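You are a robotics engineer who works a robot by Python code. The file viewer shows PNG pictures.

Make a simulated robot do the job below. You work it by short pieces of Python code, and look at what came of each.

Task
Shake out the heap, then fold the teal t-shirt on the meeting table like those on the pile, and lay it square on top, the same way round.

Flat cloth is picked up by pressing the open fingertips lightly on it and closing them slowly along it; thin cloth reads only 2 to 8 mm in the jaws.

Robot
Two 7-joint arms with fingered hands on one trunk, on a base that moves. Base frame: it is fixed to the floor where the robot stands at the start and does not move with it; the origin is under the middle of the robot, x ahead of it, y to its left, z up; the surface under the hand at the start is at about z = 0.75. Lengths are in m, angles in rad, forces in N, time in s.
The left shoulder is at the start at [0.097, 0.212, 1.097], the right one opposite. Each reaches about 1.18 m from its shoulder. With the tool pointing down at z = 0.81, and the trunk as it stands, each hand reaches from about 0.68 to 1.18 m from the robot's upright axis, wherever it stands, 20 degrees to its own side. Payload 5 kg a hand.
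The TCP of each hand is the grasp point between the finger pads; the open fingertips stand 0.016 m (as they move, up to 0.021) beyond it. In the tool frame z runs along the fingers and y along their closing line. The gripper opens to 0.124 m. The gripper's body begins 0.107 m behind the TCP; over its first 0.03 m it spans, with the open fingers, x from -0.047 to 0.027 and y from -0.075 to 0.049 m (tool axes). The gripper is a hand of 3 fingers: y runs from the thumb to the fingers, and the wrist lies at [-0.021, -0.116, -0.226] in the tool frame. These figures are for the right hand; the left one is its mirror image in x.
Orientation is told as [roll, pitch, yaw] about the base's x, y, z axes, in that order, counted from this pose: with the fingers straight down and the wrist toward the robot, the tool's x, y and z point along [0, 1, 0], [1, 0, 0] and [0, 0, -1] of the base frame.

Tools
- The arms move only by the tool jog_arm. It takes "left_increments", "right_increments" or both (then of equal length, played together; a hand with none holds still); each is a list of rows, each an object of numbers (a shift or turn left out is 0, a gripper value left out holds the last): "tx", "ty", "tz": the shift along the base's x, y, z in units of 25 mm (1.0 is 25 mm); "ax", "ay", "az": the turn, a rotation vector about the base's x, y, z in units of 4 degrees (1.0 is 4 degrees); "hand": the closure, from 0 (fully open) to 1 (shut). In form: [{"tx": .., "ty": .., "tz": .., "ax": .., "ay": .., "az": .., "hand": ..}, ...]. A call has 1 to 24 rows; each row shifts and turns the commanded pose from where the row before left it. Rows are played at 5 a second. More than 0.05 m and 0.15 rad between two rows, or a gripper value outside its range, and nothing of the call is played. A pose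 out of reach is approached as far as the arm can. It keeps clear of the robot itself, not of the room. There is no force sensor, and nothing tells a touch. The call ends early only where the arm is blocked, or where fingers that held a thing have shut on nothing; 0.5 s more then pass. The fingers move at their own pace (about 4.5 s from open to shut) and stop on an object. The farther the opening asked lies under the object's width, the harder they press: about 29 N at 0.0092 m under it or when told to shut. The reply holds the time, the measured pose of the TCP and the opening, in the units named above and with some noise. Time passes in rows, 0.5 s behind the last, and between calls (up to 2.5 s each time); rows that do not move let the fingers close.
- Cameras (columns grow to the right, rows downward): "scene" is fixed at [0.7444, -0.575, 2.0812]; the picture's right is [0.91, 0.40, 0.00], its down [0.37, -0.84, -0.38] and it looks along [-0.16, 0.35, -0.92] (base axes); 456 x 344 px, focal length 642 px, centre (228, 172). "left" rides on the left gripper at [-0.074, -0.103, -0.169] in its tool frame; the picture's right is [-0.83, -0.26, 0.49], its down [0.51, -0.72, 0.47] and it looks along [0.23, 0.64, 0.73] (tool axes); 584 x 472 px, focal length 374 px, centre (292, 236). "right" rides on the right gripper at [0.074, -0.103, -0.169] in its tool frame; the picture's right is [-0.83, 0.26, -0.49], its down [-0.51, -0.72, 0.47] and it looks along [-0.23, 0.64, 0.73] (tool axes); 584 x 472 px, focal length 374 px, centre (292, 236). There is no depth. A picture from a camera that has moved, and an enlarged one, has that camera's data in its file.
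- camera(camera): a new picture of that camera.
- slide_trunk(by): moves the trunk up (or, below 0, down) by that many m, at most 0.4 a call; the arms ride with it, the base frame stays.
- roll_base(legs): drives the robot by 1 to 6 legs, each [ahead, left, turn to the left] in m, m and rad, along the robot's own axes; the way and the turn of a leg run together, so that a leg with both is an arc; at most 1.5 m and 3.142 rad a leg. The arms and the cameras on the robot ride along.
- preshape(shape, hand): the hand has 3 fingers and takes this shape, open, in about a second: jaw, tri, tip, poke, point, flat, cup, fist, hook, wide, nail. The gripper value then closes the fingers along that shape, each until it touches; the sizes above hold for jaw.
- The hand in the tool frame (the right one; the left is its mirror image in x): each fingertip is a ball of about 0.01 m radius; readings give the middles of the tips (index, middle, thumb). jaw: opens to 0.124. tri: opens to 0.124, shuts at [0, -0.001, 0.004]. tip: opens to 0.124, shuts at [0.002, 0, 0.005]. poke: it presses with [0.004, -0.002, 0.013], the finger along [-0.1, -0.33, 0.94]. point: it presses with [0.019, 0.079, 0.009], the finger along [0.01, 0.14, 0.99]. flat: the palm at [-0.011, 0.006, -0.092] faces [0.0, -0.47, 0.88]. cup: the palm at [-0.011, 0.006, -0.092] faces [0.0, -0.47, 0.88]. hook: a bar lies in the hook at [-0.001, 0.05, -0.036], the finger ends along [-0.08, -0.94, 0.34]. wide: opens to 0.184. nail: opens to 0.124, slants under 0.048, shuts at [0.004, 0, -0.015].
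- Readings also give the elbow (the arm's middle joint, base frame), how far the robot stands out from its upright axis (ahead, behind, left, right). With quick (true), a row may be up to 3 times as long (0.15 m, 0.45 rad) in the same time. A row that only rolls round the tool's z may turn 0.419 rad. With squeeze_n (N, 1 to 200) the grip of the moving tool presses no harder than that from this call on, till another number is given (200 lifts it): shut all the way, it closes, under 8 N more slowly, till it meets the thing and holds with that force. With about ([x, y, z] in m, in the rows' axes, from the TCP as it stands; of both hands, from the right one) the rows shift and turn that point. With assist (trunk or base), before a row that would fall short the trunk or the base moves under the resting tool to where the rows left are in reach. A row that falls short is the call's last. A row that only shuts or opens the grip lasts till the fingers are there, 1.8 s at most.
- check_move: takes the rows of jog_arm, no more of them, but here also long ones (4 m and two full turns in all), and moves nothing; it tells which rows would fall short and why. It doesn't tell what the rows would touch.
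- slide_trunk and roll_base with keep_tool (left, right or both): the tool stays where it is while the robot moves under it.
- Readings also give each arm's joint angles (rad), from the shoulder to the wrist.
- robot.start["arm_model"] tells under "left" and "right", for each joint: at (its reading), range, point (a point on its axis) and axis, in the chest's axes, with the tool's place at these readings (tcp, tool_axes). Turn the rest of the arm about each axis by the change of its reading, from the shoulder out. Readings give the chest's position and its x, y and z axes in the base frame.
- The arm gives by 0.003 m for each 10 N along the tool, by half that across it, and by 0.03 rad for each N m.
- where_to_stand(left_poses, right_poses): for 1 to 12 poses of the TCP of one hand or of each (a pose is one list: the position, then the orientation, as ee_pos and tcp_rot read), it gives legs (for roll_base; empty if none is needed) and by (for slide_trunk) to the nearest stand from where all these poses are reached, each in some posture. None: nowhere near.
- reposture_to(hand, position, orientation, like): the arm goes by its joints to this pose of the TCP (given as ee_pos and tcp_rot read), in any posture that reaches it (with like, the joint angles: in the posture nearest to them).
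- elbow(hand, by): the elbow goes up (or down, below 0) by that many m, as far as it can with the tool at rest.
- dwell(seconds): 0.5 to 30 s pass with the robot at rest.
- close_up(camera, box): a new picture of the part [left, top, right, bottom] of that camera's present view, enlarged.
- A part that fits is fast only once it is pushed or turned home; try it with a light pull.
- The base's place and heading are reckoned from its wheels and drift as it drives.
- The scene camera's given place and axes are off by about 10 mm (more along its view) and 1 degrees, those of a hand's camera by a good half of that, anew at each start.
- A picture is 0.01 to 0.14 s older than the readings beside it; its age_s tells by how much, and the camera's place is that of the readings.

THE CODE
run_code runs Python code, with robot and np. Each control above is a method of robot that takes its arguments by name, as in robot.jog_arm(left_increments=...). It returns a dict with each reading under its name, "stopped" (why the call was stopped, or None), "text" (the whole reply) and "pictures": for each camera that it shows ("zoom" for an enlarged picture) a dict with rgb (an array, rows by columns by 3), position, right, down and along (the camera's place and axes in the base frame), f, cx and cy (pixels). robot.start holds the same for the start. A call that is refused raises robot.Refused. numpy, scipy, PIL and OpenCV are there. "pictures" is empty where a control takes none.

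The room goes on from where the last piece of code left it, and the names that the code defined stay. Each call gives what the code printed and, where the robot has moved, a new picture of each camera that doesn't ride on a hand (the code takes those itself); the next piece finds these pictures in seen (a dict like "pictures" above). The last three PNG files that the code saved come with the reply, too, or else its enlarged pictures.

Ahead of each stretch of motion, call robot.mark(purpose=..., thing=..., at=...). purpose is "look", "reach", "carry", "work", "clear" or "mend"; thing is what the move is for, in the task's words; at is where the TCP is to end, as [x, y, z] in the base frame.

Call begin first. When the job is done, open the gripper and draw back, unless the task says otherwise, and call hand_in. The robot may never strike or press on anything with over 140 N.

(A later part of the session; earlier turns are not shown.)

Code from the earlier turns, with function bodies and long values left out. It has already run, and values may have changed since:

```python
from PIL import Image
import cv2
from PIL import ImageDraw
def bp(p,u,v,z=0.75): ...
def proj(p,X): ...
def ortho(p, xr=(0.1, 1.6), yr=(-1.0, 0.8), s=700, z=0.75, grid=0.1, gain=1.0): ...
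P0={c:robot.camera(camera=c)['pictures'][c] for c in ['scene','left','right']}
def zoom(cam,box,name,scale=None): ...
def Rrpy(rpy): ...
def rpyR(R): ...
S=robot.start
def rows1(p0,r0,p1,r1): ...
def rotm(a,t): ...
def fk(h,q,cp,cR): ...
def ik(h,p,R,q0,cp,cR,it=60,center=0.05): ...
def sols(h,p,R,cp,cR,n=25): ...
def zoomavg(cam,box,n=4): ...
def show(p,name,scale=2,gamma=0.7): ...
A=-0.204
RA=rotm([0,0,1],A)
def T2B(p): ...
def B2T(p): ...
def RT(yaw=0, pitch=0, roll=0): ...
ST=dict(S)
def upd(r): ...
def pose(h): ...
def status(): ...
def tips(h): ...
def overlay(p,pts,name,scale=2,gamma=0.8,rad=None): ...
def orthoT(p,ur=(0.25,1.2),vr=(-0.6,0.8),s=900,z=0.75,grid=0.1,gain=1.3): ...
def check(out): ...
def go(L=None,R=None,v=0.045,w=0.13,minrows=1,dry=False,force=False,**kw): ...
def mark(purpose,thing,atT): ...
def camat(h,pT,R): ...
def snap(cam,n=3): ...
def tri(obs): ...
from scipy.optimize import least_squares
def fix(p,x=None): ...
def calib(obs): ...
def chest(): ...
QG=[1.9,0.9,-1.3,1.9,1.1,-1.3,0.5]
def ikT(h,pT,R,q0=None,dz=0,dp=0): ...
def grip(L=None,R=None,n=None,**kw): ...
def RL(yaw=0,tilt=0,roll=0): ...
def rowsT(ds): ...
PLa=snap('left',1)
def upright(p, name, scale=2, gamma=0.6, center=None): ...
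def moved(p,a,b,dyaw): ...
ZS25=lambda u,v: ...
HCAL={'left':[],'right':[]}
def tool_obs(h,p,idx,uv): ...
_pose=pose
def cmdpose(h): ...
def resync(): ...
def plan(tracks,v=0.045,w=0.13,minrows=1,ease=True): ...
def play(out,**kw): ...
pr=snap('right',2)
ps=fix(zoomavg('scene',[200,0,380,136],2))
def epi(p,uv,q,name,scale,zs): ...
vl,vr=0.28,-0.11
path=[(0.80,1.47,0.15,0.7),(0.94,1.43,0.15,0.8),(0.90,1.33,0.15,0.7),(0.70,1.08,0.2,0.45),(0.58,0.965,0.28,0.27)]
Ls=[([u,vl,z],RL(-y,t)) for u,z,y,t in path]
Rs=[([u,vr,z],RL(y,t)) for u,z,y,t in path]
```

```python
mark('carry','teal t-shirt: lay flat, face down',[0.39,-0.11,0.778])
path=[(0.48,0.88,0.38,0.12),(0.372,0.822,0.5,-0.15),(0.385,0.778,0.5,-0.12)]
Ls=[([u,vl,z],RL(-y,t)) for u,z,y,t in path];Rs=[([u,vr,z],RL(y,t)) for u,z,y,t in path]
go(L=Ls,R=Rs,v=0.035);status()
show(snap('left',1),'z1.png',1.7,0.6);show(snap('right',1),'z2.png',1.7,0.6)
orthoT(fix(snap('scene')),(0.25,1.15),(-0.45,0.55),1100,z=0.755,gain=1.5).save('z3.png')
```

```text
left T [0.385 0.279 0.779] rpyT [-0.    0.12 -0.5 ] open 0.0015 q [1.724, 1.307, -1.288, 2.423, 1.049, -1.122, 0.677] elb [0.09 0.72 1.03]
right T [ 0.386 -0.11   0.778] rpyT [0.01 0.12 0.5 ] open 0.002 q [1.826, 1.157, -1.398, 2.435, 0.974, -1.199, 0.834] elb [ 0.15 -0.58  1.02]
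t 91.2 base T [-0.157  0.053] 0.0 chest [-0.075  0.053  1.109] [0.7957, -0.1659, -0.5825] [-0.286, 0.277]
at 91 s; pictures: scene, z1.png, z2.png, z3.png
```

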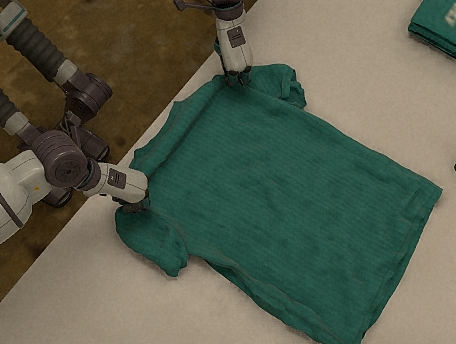

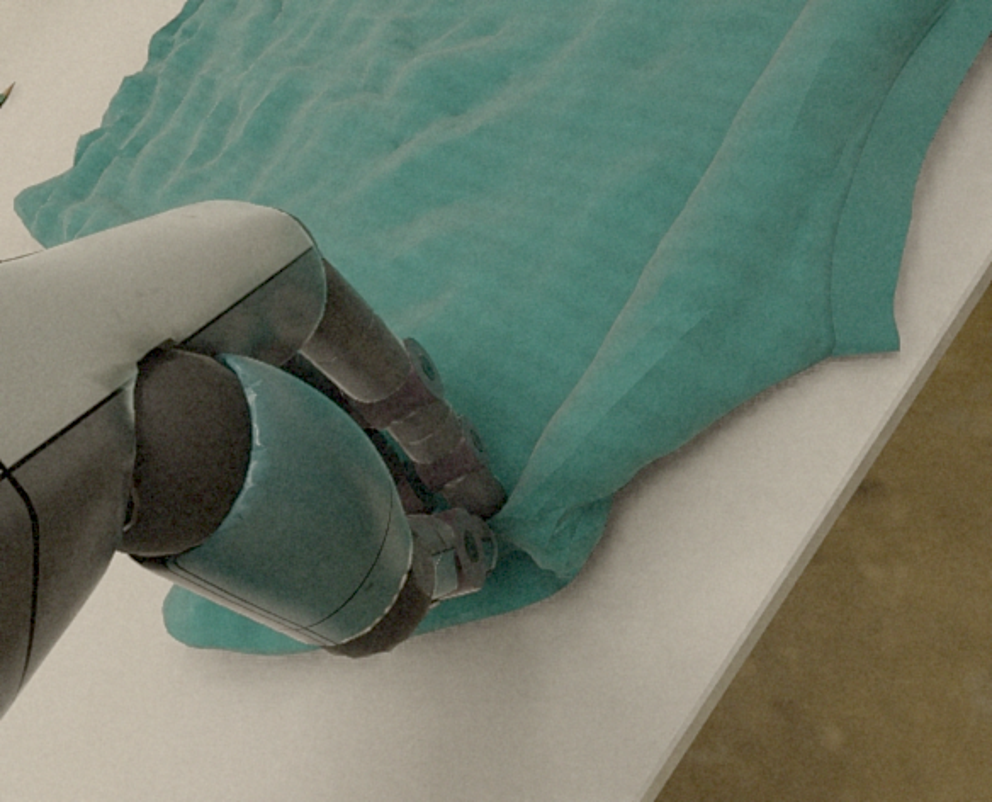

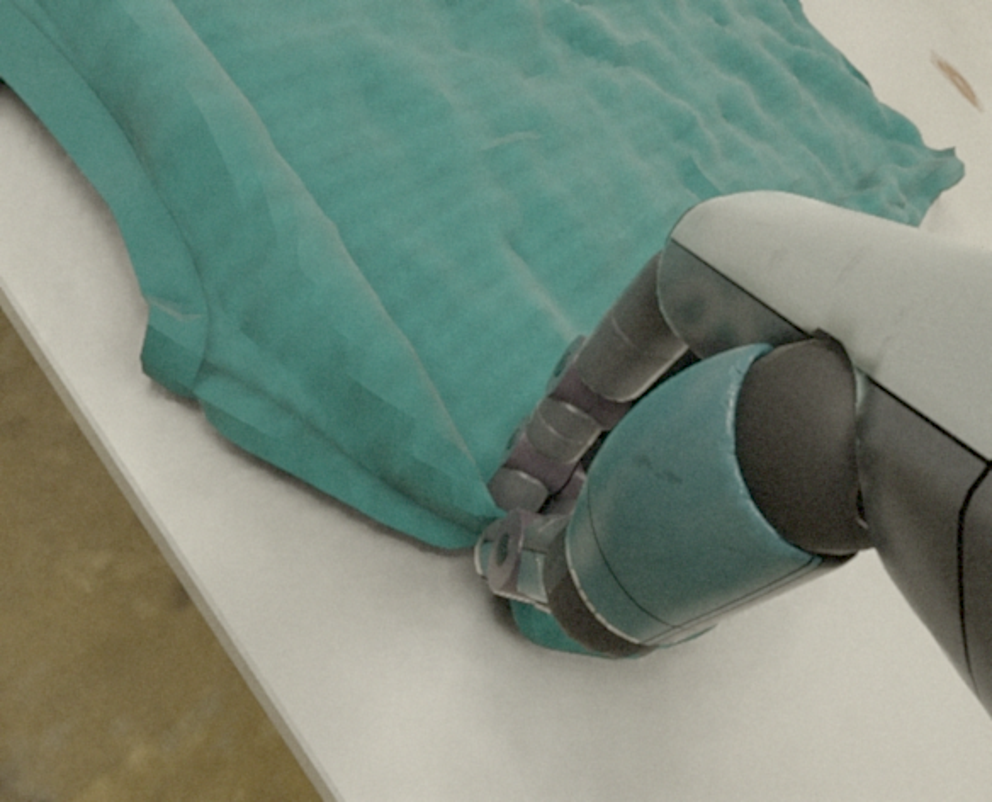

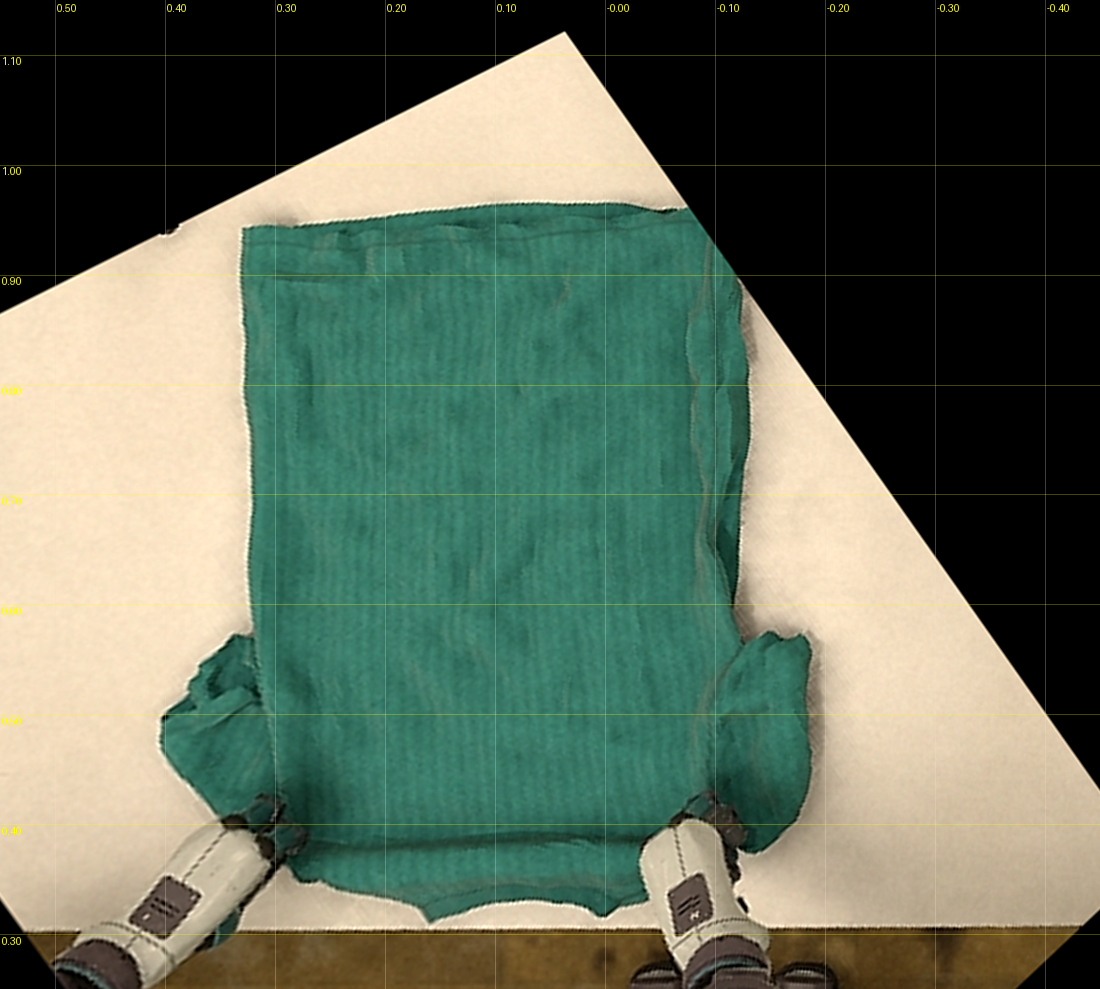

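```python
mark('clear','teal t-shirt',[0.385,-0.11,0.778])
grip(L=0.72,R=0.72,n=1)
mark('reach','sleeves of the teal t-shirt',[0.42,-0.31,0.96])
go(L=[([0.39,0.285,0.85],RL(-0.55,-0.1),0.62),([0.42,0.49,0.96],RL(-0.8,-0.05),0.55)],R=[([0.39,-0.115,0.85],RL(0.55,-0.1),0.62),([0.42,-0.31,0.96],RL(0.8,-0.05),0.55)],v=0.04);status()
```

```text
left T [0.419 0.49  0.961] rpyT [ 0.    0.05 -0.8 ] open 0.0545 q [1.847, 1.614, -1.021, 2.068, 1.881, -1.176, -0.353] elb [-0.04  0.75  1.11]
right T [ 0.42 -0.31  0.96] rpyT [0.01 0.05 0.8 ] open 0.055 q [1.976, 1.52, -1.124, 2.162, 1.787, -1.18, -0.154] elb [-0.   -0.63  1.1 ]
t 95.4 base T [-0.157  0.053] 0.0 chest [-0.075  0.053  1.109] [0.796, -0.166, -0.5821] [-0.286, 0.277]
at 95 s; pictures: scene
```

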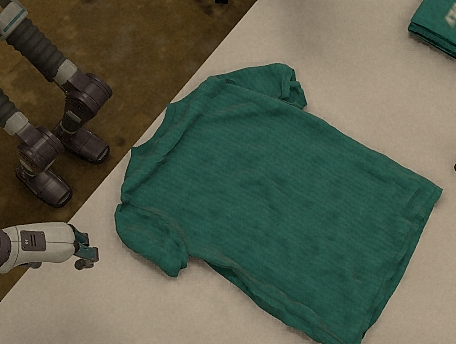

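```python
def mosaic(boxes,ur,vr,s=1200,z=0.755,gain=1.5,grid=0.05,n=2):
    acc=None
    for b in boxes:
        p=fix(zoomavg('scene',b,n));a=np.array(orthoT(p,ur,vr,s,z,0,gain)).astype(float)
        m=cv2.erode((a.sum(2)>0).astype(np.uint8),np.ones((5,5)))>0
        if acc is None: acc=a
        else: acc[m]=a[m]
    im=Image.fromarray(acc.astype(np.uint8));d=ImageDraw.Draw(im,'RGBA');W,H=im.size
    if grid:
        for x in np.arange(np.ceil(ur[0]/grid-1e-6)*grid,ur[1],grid):
            v=(ur[1]-x)*s; d.line([(0,v),(W,v)],fill=(255,255,0,50)); d.text((2,v),'%.2f'%x,fill=(255,0,0,255))
        for y in np.arange(np.ceil(vr[0]/grid-1e-6)*grid,vr[1],grid):
            u=(vr[1]-y)*s; d.line([(u,0),(u,H)],fill=(255,255,0,50)); d.text((u+2,2),'%.2f'%y,fill=(255,0,0,255))
    return im
BOX=[[0,0,456,344],[80,20,308,192],[228,20,456,192],[80,172,308,344],[228,172,456,344]]
mosaic(BOX,(0.27,1.05),(-0.35,0.5),1300).save('z1.png')
PL=snap('left');PR=snap('right');show(PL,'z2.png',2,0.6);show(PR,'z3.png',2,0.6)
```

```text
at 95 s; pictures: z1.png, z2.png, z3.png
```

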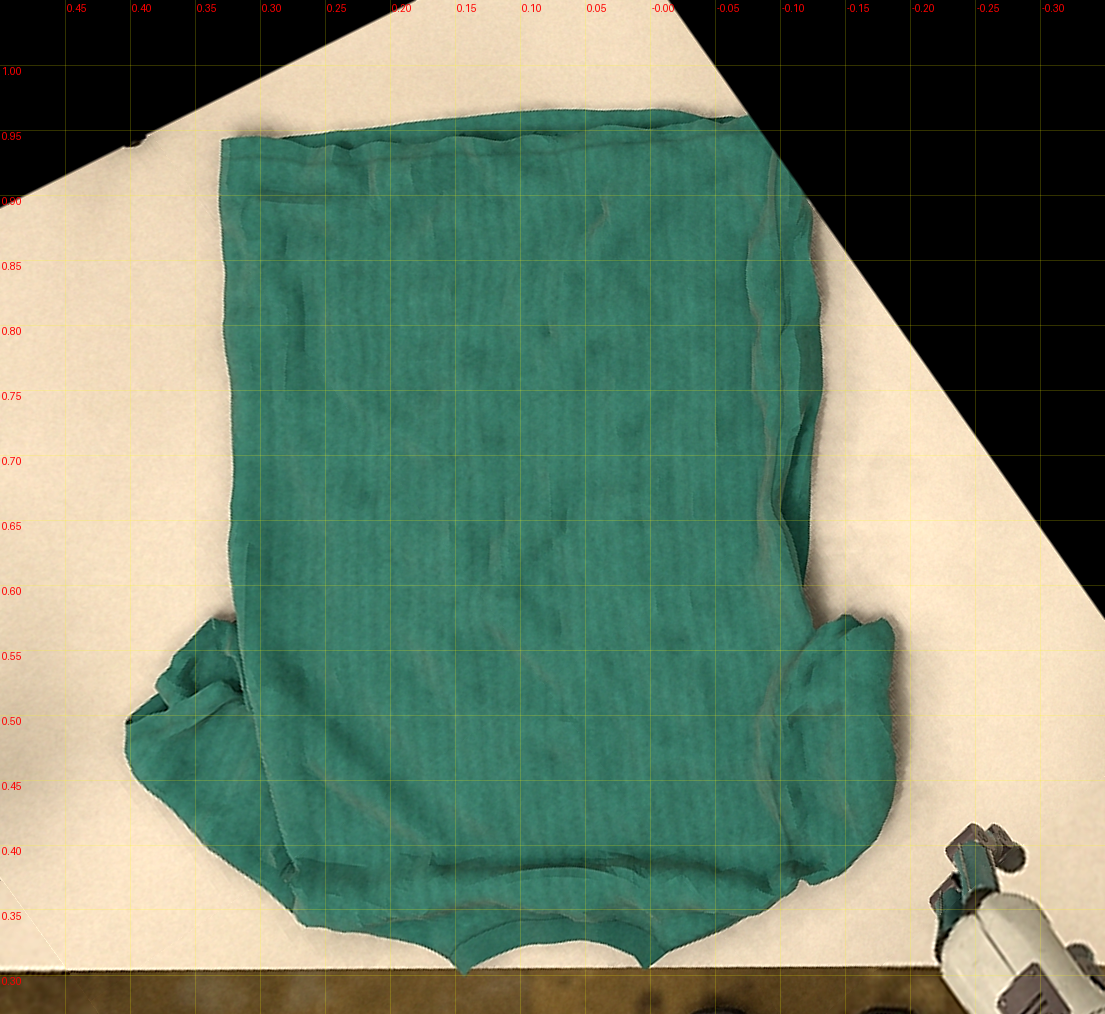

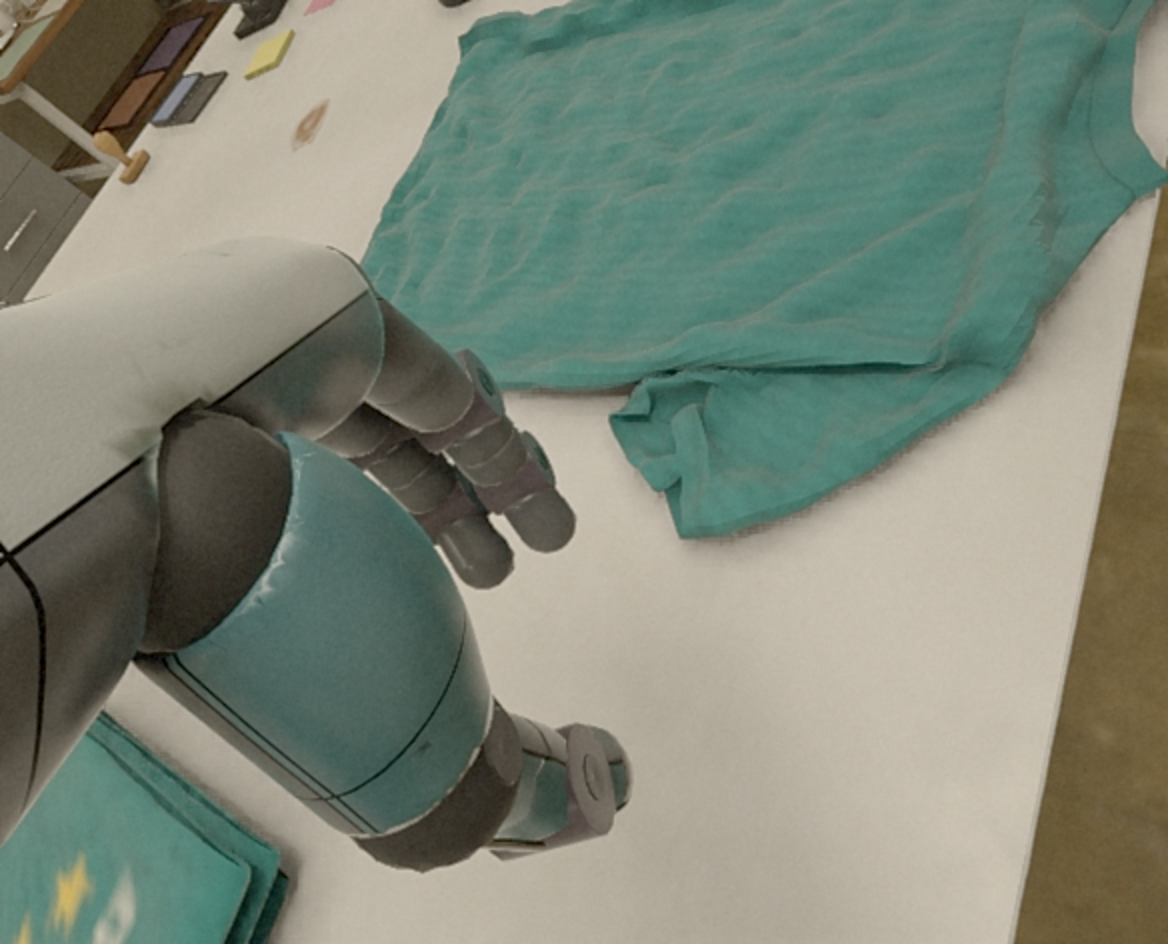

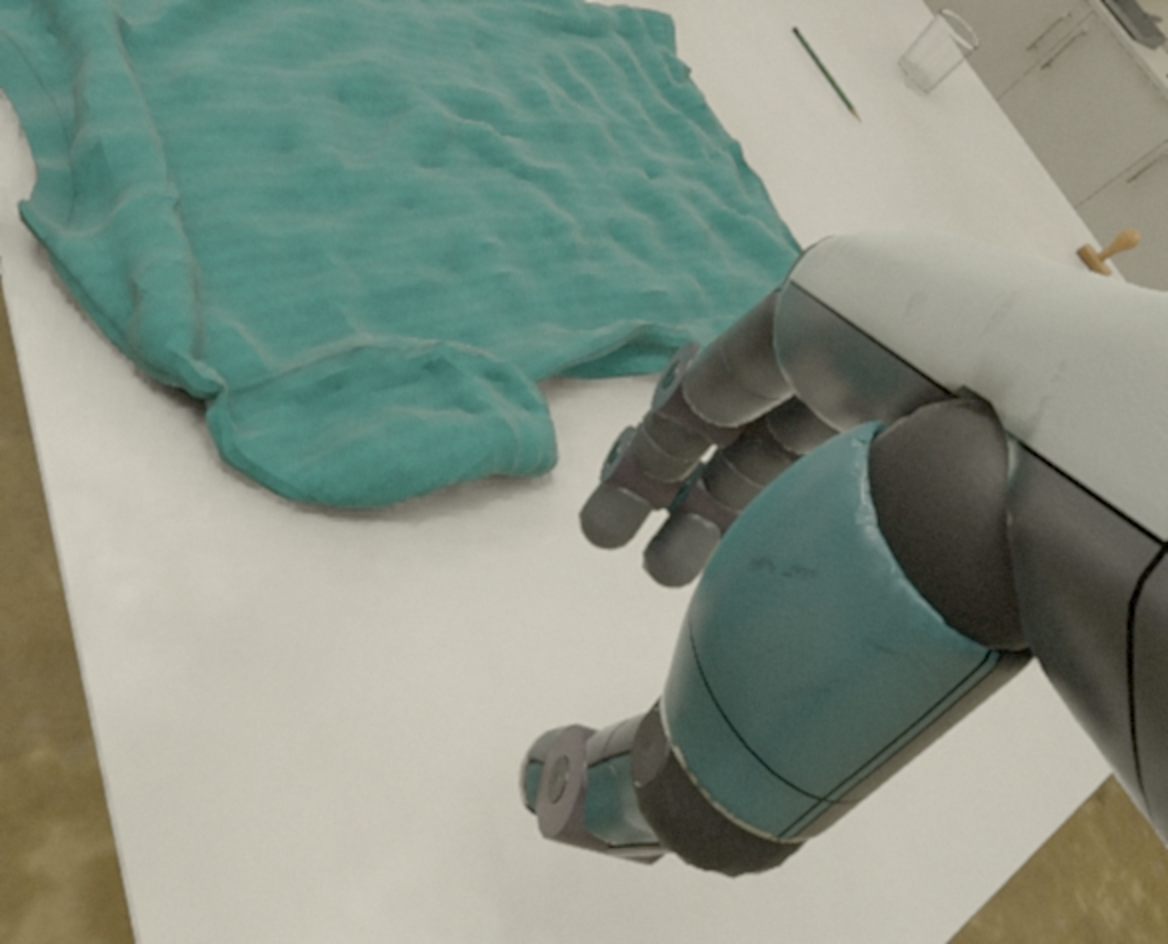

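```python
ZL=upright(zoomavg('left',[290,150,510,290],3),'z1.png',2,0.55)
ZR=upright(zoomavg('right',[85,140,345,280],3),'z2.png',2,0.55)
ZS=fix(zoomavg('scene',[105,195,265,315],3));show(ZS,'z3.png',2.6,0.5)
```

```text
at 95 s; pictures: z1.png, z2.png, z3.png
```

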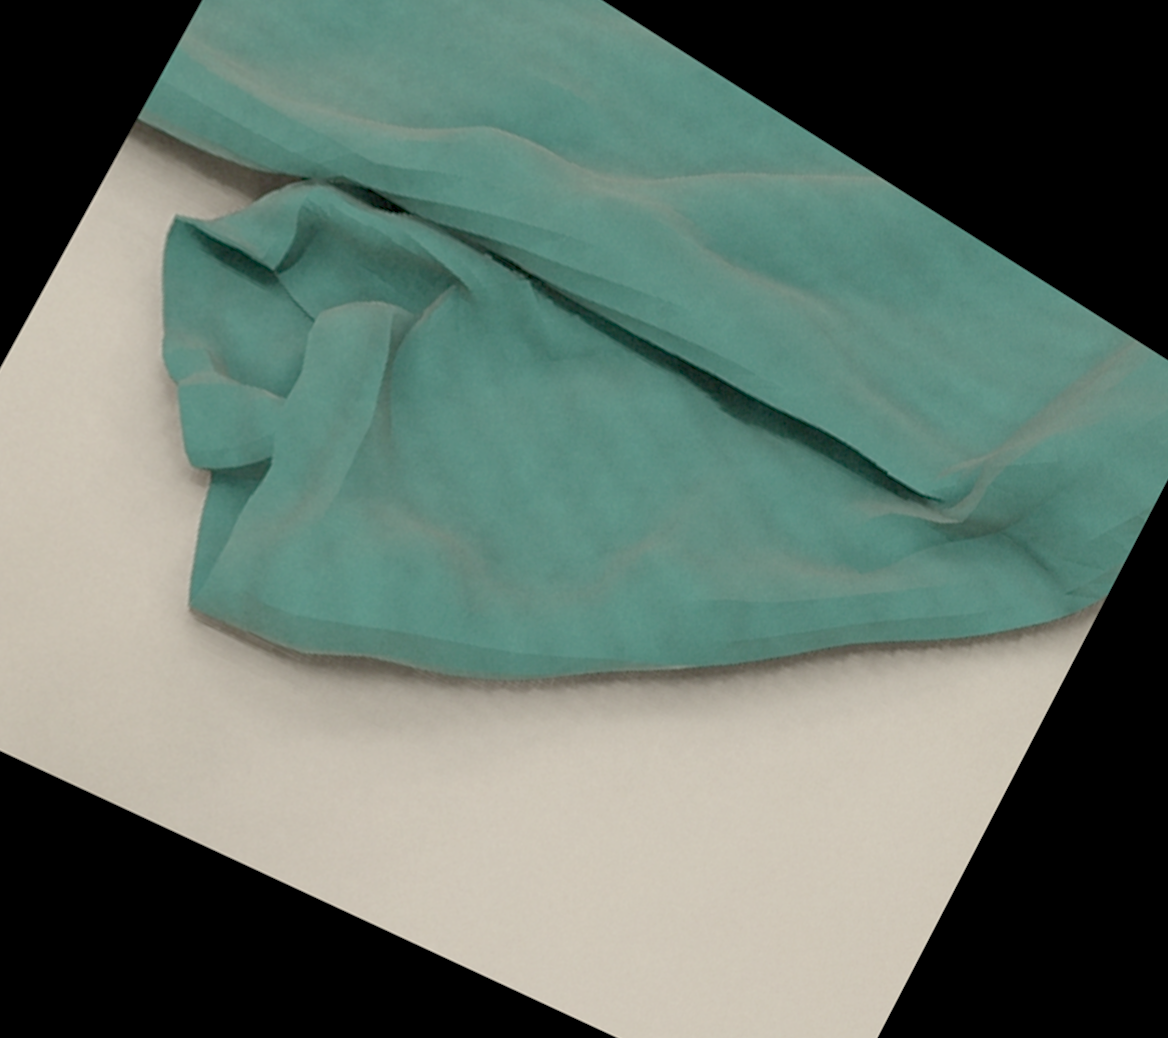

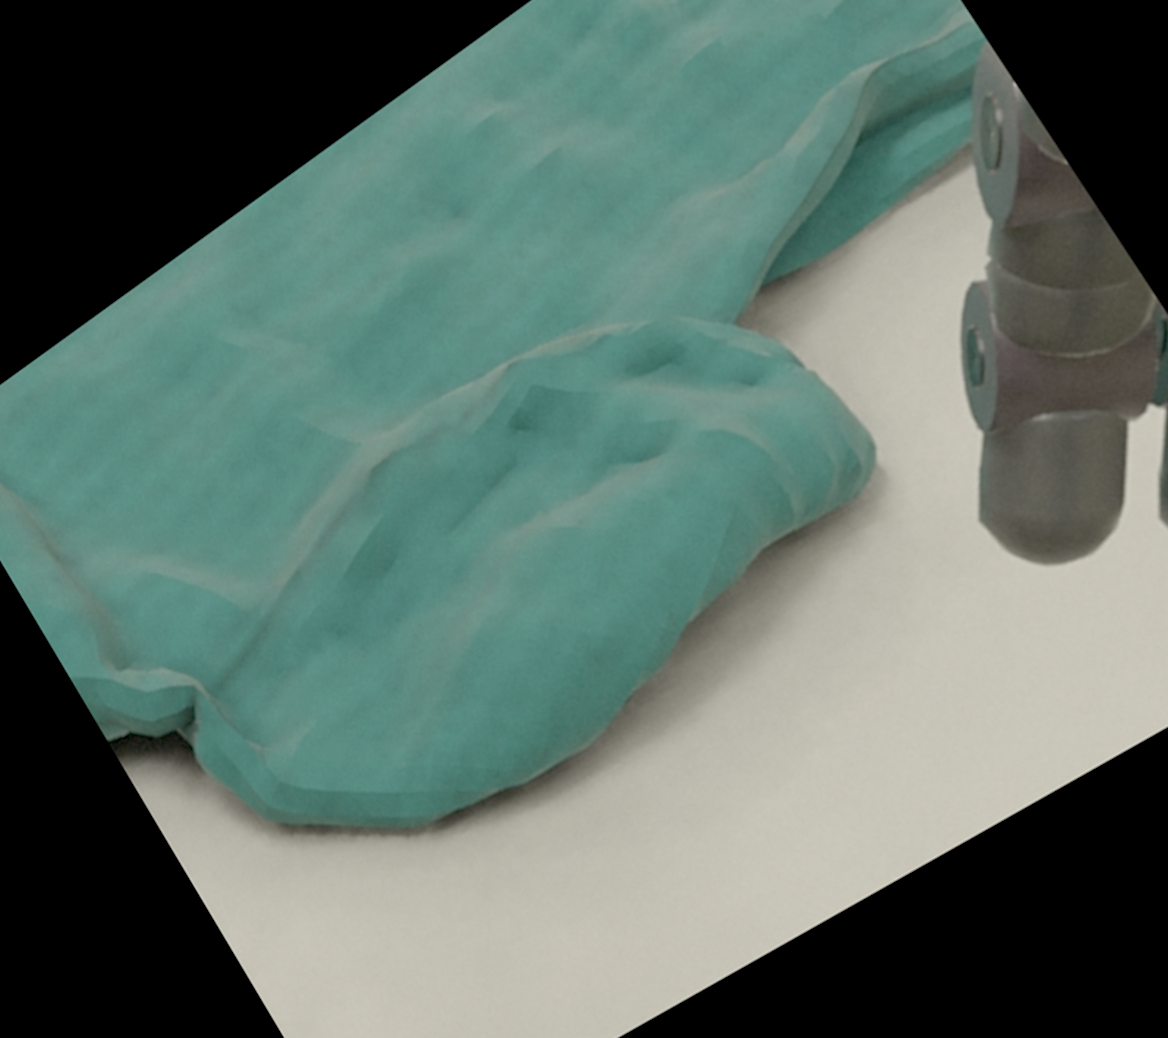

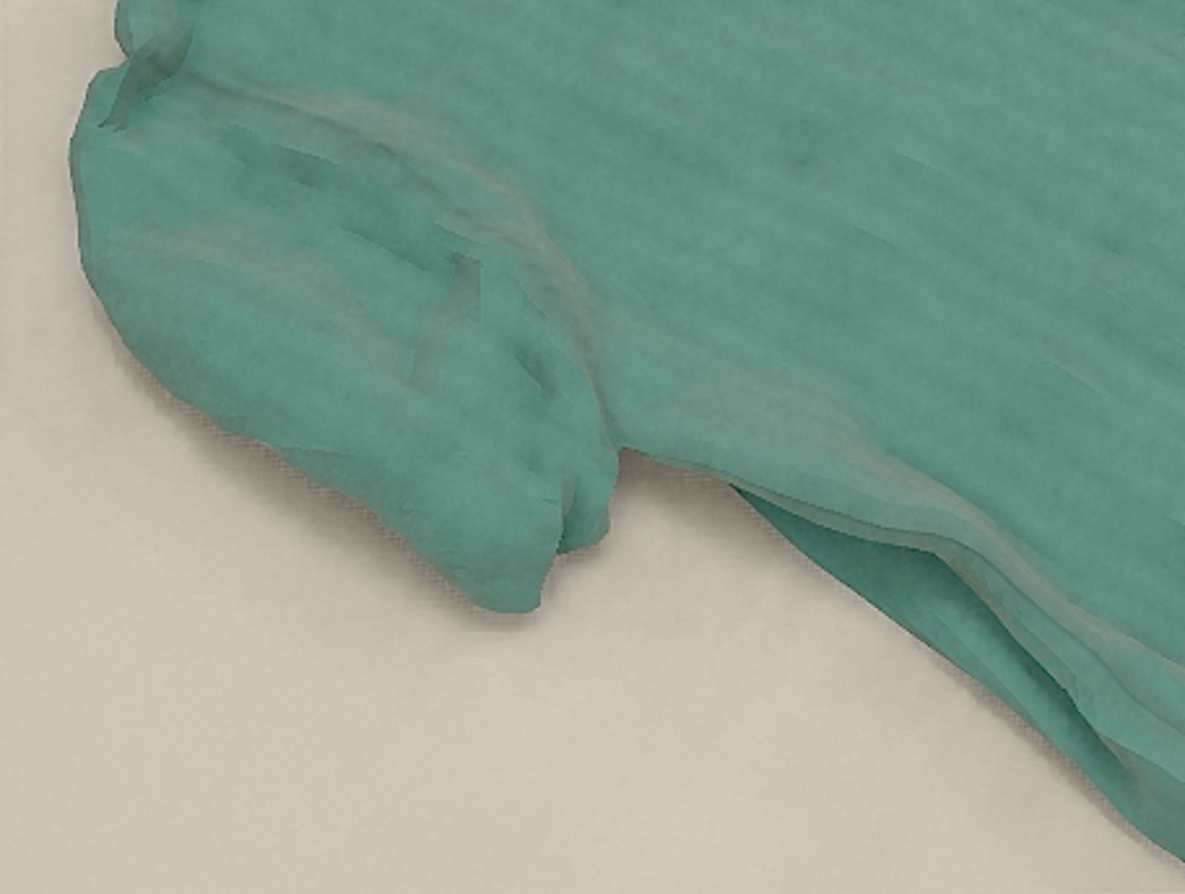

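```python
HX={h:np.zeros(6) for h in ['left','right']}
def calibH(h):
    def res(x):
        r=[(proj(fix(p,x),X)-np.array(uv))/p['f']*0.22/0.0015 for p,X,uv in HCAL[h]]
        return np.r_[np.concatenate(r),x[:3]/0.006,x[3:]/0.01]
    s=least_squares(res,np.zeros(6));HX[h]=s.x;print(h,s.x.round(4),(s.fun[:-6]*1.5).round(1))
def fixH(p,h,R=None):
    if R is None: R=_pose(h)[1]
    return fix(p,np.r_[R@HX[h][:3],R@HX[h][3:]])
tool_obs('left',PL,0,(547/2,523/2));tool_obs('left',PL,1,(483/2,558/2))
tool_obs('right',PR,0,(610/2,518/2));tool_obs('right',PR,1,(673/2,556/2))
calibH('left');calibH('right')
pl=fixH(zoomavg('left',[200,0,360,130],3),'left');upright(pl,'z1.png',2,0.55)
orthoT(fixH(PL,'left'),(0.27,1.05),(-0.35,0.5),1300,z=0.755,grid=0.05).save('z2.png')
orthoT(fixH(PR,'right'),(0.27,1.05),(-0.35,0.5),1300,z=0.755,grid=0.05).save('z3.png')
```

```text
left [-0.004  0.001  0.003  0.003 -0.004  0.006] [ 1.2 -0.1  1.4  0.2 -1.6  0.2 -0.4 -1.2  0.1  0.8]
right [ 0.001  0.004  0.005  0.004  0.001 -0.007] [-0.5 -1.9 -0.6 -0.2  1.9 -0.6 -1.3  0.9 -0.2  1.8]
at 95 s; pictures: z1.png, z2.png, z3.png
```

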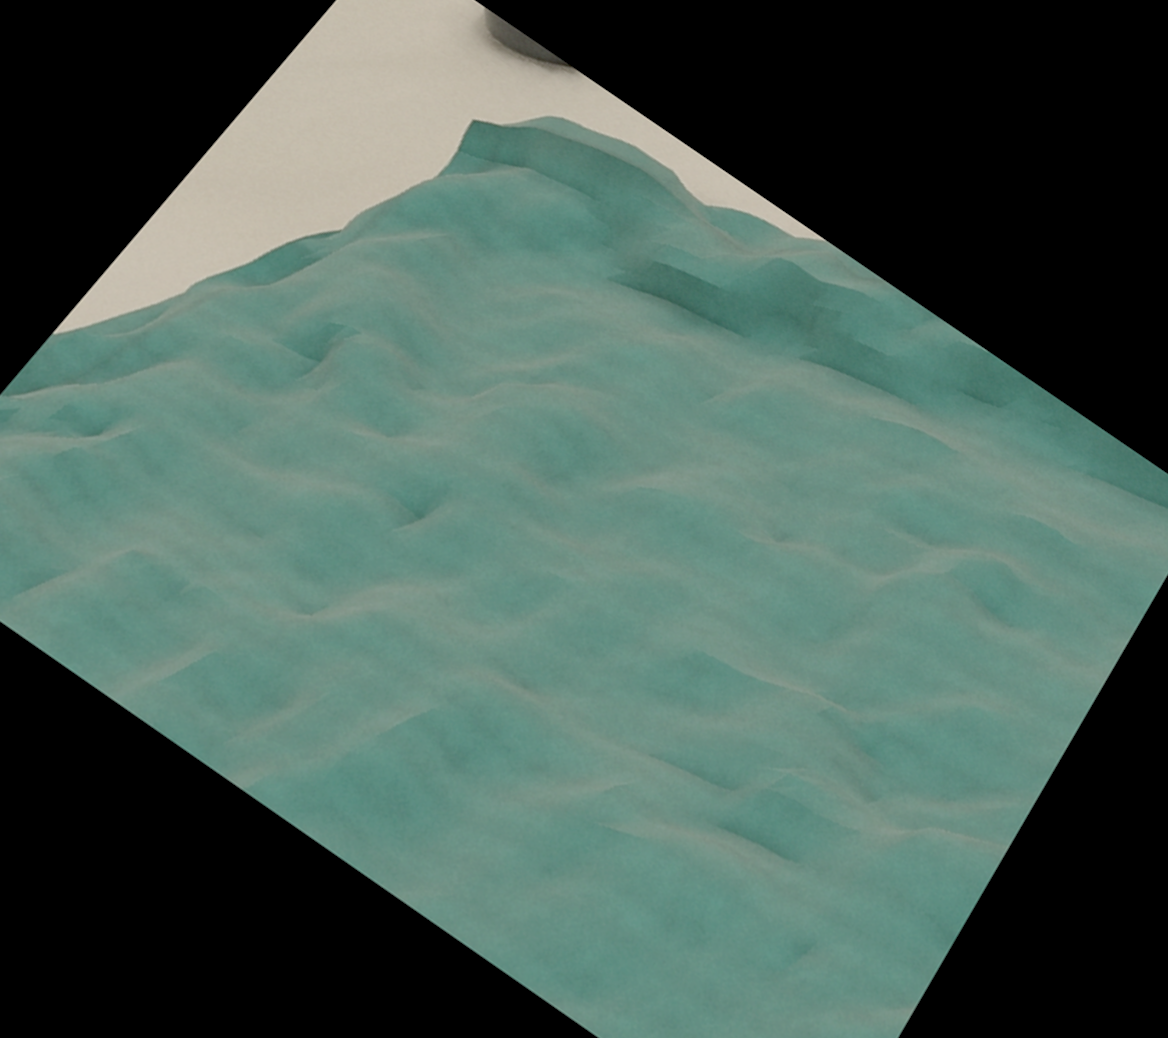

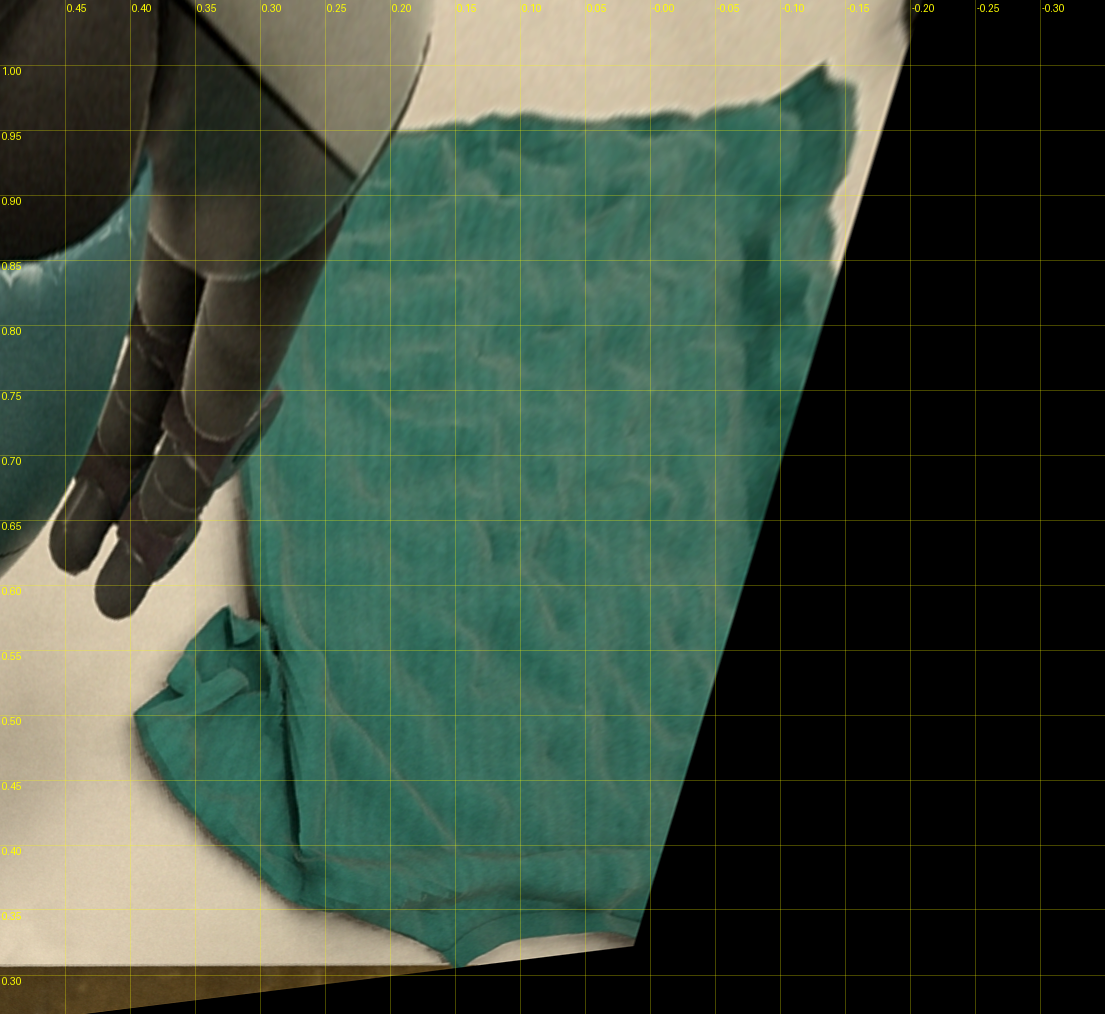

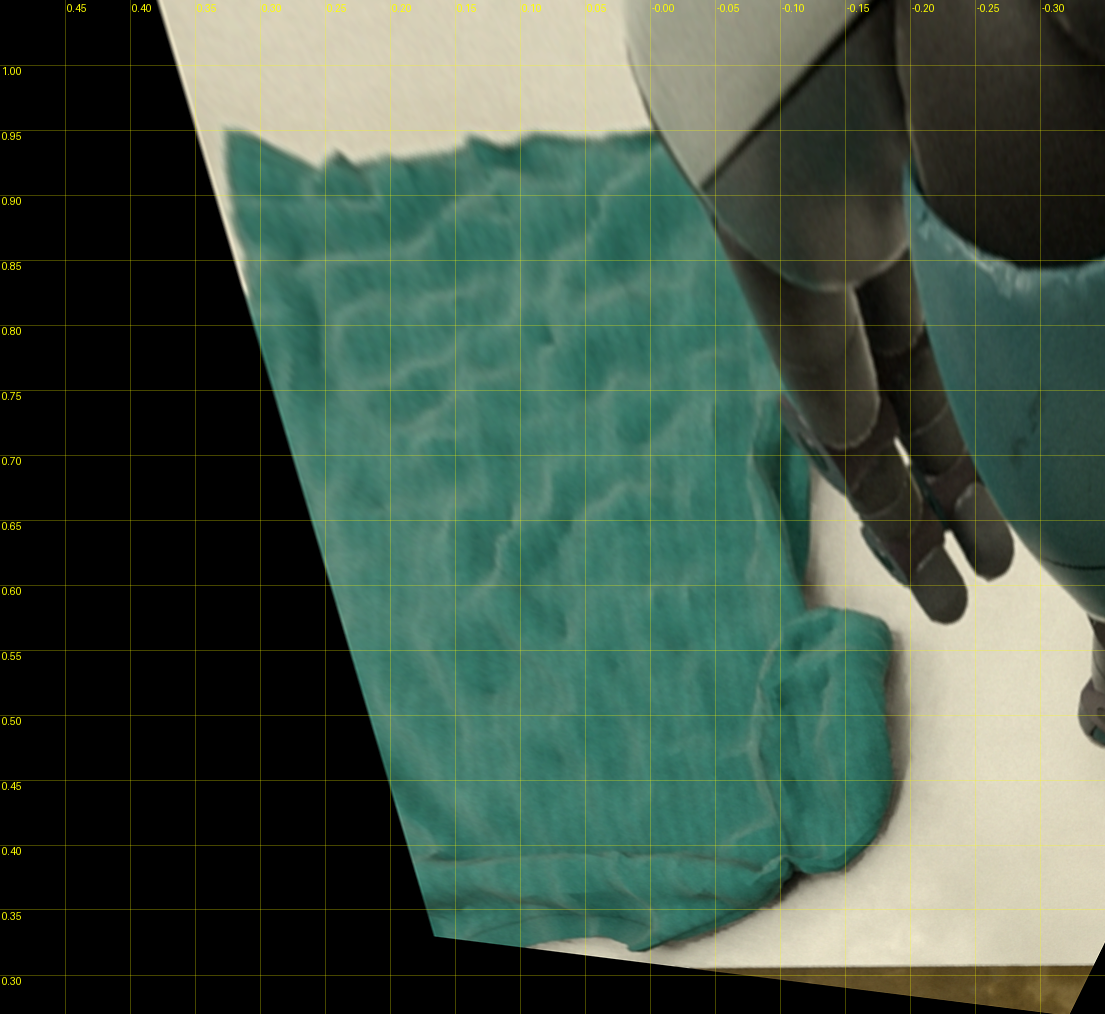

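```python
def chest_at(u,v,hd,dz=0,pitch=0.621,x=0.082):
    Q=RA@rotm([0,0,1],hd);return T2B([u,v,0])+Q@np.array([x,0,1.109+dz]),Q@rotm([0,1,0],pitch)
def segd(a,b,c,d):
    s=np.linspace(0,1,12)[:,None];P=a+(b-a)*s;Q=c+(d-c)*s
    return np.linalg.norm(P[:,None]-Q[None],axis=2).min()
def caps(h,pts,p,R):
    sx=1 if h=='right' else -1
    W=pts[5];E=pts[3]
    return [(pts[1],E,0.06),(E,W,0.06),(E+(W-E)*0.55,E+(W-E)*0.7,0.09),(W,p+R@[0,0.02,-0.09],0.055),(p+R@[0,0.02,-0.09],p,0.04),(W,p+R@[sx*0.074,-0.103,-0.169],0.025)]
def sim(stand,Ls,Rs,verbose=True):
    cp,cR=chest_at(*stand);q={'left':QG,'right':QG};worst=9;lamp=9;mm=9
    for l,r in zip(Ls,Rs):
        C={};s=''
        for h,w in [('left',l),('right',r)]:
            q[h],err,mg,pts=ik(h,T2B(w[0]),w[1],q[h],cp,cR);C[h]=caps(h,pts,T2B(w[0]),w[1])
            mm=min(mm,mg if err<2e-3 else -err)
            s+=' %s err%.3f mg%.2f q4 %.2f elb%s'%(h[0],err,mg,q[h][3],B2T(pts[3]).round(2))
        d=min(segd(a[0],a[1],b[0],b[1])-a[2]-b[2] for a in C['left'] for b in C['right'])
        dl=min(segd(a[0],a[1],T2B([1.055,-0.26,0.75]),T2B([1.055,-0.26,1.15]))-a[2]-0.01 for a in C['right']+C['left'])
        worst=min(worst,d);lamp=min(lamp,dl)
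        if verbose: print(s,'clear %.2f lamp %.2f'%(d,dl))
    return round(mm,2),round(worst,3),round(lamp,3)
Ls=[([0.42,-0.17,0.767],RL(-1.6)),([0.42,-0.19,0.80],RL(-1.6)),([0.42,-0.07,0.88],RL(-1.5)),([0.42,0.06,0.785],RL(-1.3))]
Rs=[([0.935,-0.11,0.767],RL(1.25)),([0.935,-0.13,0.80],RL(1.25)),([0.935,-0.04,0.86],RL(1.3)),([0.935,0.05,0.78],RL(1.35))]
for st in [(-0.08,-0.15,0.35),(-0.05,-0.1,0.3),(-0.05,0.0,0.3),(-0.04,0.05,0.3),(-0.03,-0.1,0.45),(-0.03,0.05,0.0)]:
    print(st,sim(st,Ls,Rs,False))
sim((-0.05,-0.1,0.3),Ls,Rs)
print('lamp base',B2T(bp(fixH(P0['right'],'right',Rrpy(S['right_tcp_rot'])),465/2,205/2,0.768)),tri([(P0['right'],(465/2,205/2)),(PLa,(659/2,567/2))]))
```

```text
(-0.08, -0.15, 0.35) (np.float64(0.33), np.float64(0.118), np.float64(0.068))
(-0.05, -0.1, 0.3) (np.float64(0.21), np.float64(0.106), np.float64(0.068))
(-0.05, 0.0, 0.3) (np.float64(0.21), np.float64(0.061), np.float64(0.068))
(-0.04, 0.05, 0.3) (np.float64(0.21), np.float64(0.043), np.float64(0.068))
(-0.03, -0.1, 0.45) (np.float64(0.24), np.float64(0.109), np.float64(0.068))
(-0.03, 0.05, 0.0) (np.float64(0.02), np.float64(0.038), np.float64(0.068))
 l err0.000 mg0.39 q4 2.13 elb[0.35 0.37 0.91] r err0.000 mg0.84 q4 1.11 elb[ 0.53 -0.44  0.96] clear 0.13 lamp 0.07
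 l err0.000 mg0.39 q4 2.12 elb[0.37 0.35 0.93] r err0.000 mg0.77 q4 1.13 elb[ 0.53 -0.45  0.97] clear 0.11 lamp 0.07
 l err0.000 mg0.26 q4 2.26 elb[0.32 0.46 0.99] r err0.000 mg0.72 q4 1.08 elb[ 0.56 -0.39  1.  ] clear 0.15 lamp 0.10
 l err0.000 mg0.21 q4 2.31 elb[0.17 0.54 0.95] r err0.000 mg0.79 q4 0.93 elb[ 0.56 -0.31  0.96] clear 0.25 lamp 0.16
lamp base [ 1.038 -0.258  0.768] (array([ 1.058, -0.257,  0.766]), [0.0057, 0.0057])
at 95 s; pictures: none, as the robot has not moved
```

```python
def baseT():
    b=ST['robot x, y, heading'];p=B2T([b[0],b[1],0]);return p[0],p[1],b[2]-A
def walk(u,v,hd,**kw):
    u0,v0,h0=baseT();t=hd-h0;d=rotm([0,0,1],-(h0+t/2))@np.array([u-u0,v-v0,0])/np.sinc(t/2/np.pi)
    r=upd(robot.roll_base(legs=[[float(d[0]),float(d[1]),float(t)]],**kw));resync();return r
mark('reach','right sleeve and hem corner of the teal t-shirt',[0.87,-0.2,0.89])
walk(-0.07,-0.12,0.33);status()
Lw=[([0.42,-0.10,0.90],RL(-1.55),0.55)];Rw=[([0.88,-0.19,0.90],RL(1.0),0.55)]
go(L=Lw,R=Rw,dry=True)
print(proj(camat('right',*Rw[0][:2]),[T2B([0.96,-0.11,0.76])]),proj(camat('left',*Lw[0][:2]),[T2B([0.42,-0.18,0.76])]))
```

```text
left T [0.333 0.476 0.961] rpyT [-0.    0.05 -0.47] open 0.0548 q [1.847, 1.614, -1.021, 2.068, 1.88, -1.178, -0.351] elb [-0.19  0.56  1.11]
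right T [ 0.595 -0.28   0.961] rpyT [0.01 0.05 1.13] open 0.055 q [1.976, 1.52, -1.124, 2.164, 1.785, -1.182, -0.15] elb [ 0.3  -0.72  1.1 ]
t 97.8 base T [-0.068 -0.127] 0.329 chest [ 0.008 -0.098  1.109] [0.8066, 0.1035, -0.5819] [-0.287, 0.277]
rows 14 every row is in reach
[[276.909 276.358]] [[338.445 287.815]]
at 98 s; pictures: scene
```

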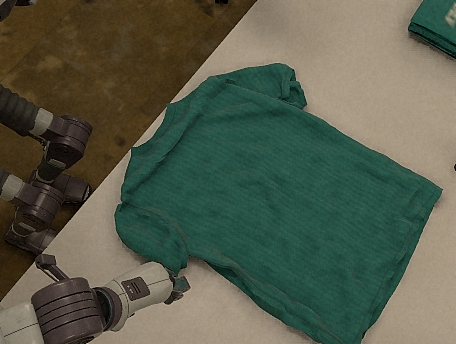

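```python
status()
zz=zoomavg('scene',[135,250,211,307],2);overlay(fix(zz),tips('right'),'z3.png',2,0.7);tipsR_a=tips('right')
Lw=[([0.42,-0.10,0.90],RL(-1.55),0.55)];Rw=[([0.90,-0.20,0.88],RL(1.0),0.55)]
mark('reach','right sleeve and hem corner of the teal t-shirt',Rw[0][0])
go(L=Lw,R=Rw);status()
PL=fixH(snap('left'),'left');PR=fixH(snap('right'),'right');show(PL,'z1.png',2,0.6);show(PR,'z2.png',2,0.6)
```

```text
left T [0.333 0.476 0.961] rpyT [-0.    0.05 -0.47] open 0.0548 q [1.847, 1.614, -1.021, 2.068, 1.88, -1.178, -0.351] elb [-0.19  0.56  1.11]
right T [ 0.595 -0.28   0.961] rpyT [0.01 0.05 1.13] open 0.055 q [1.976, 1.52, -1.124, 2.164, 1.785, -1.182, -0.15] elb [ 0.3  -0.72  1.1 ]
t 97.8 base T [-0.068 -0.127] 0.329 chest [ 0.008 -0.098  1.109] [0.8066, 0.1035, -0.5819] [-0.287, 0.277]
left T [ 0.421 -0.101  0.899] rpyT [ 0.    0.   -1.55] open 0.0548 q [1.932, 0.454, -1.239, 2.173, 1.625, -1.246, -0.215] elb [0.31 0.42 0.99]
right T [ 0.9   -0.201  0.88 ] rpyT [-0.  0.  1.] open 0.055 q [1.967, 0.974, -1.192, 1.353, 1.618, -1.119, -0.361] elb [ 0.49 -0.55  1.04]
t 101.7 base T [-0.067 -0.127] 0.329 chest [ 0.009 -0.099  1.108] [0.806, 0.1038, -0.5828] [-0.287, 0.277]
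at 102 s; pictures: scene, z3.png, z1.png, z2.png
```

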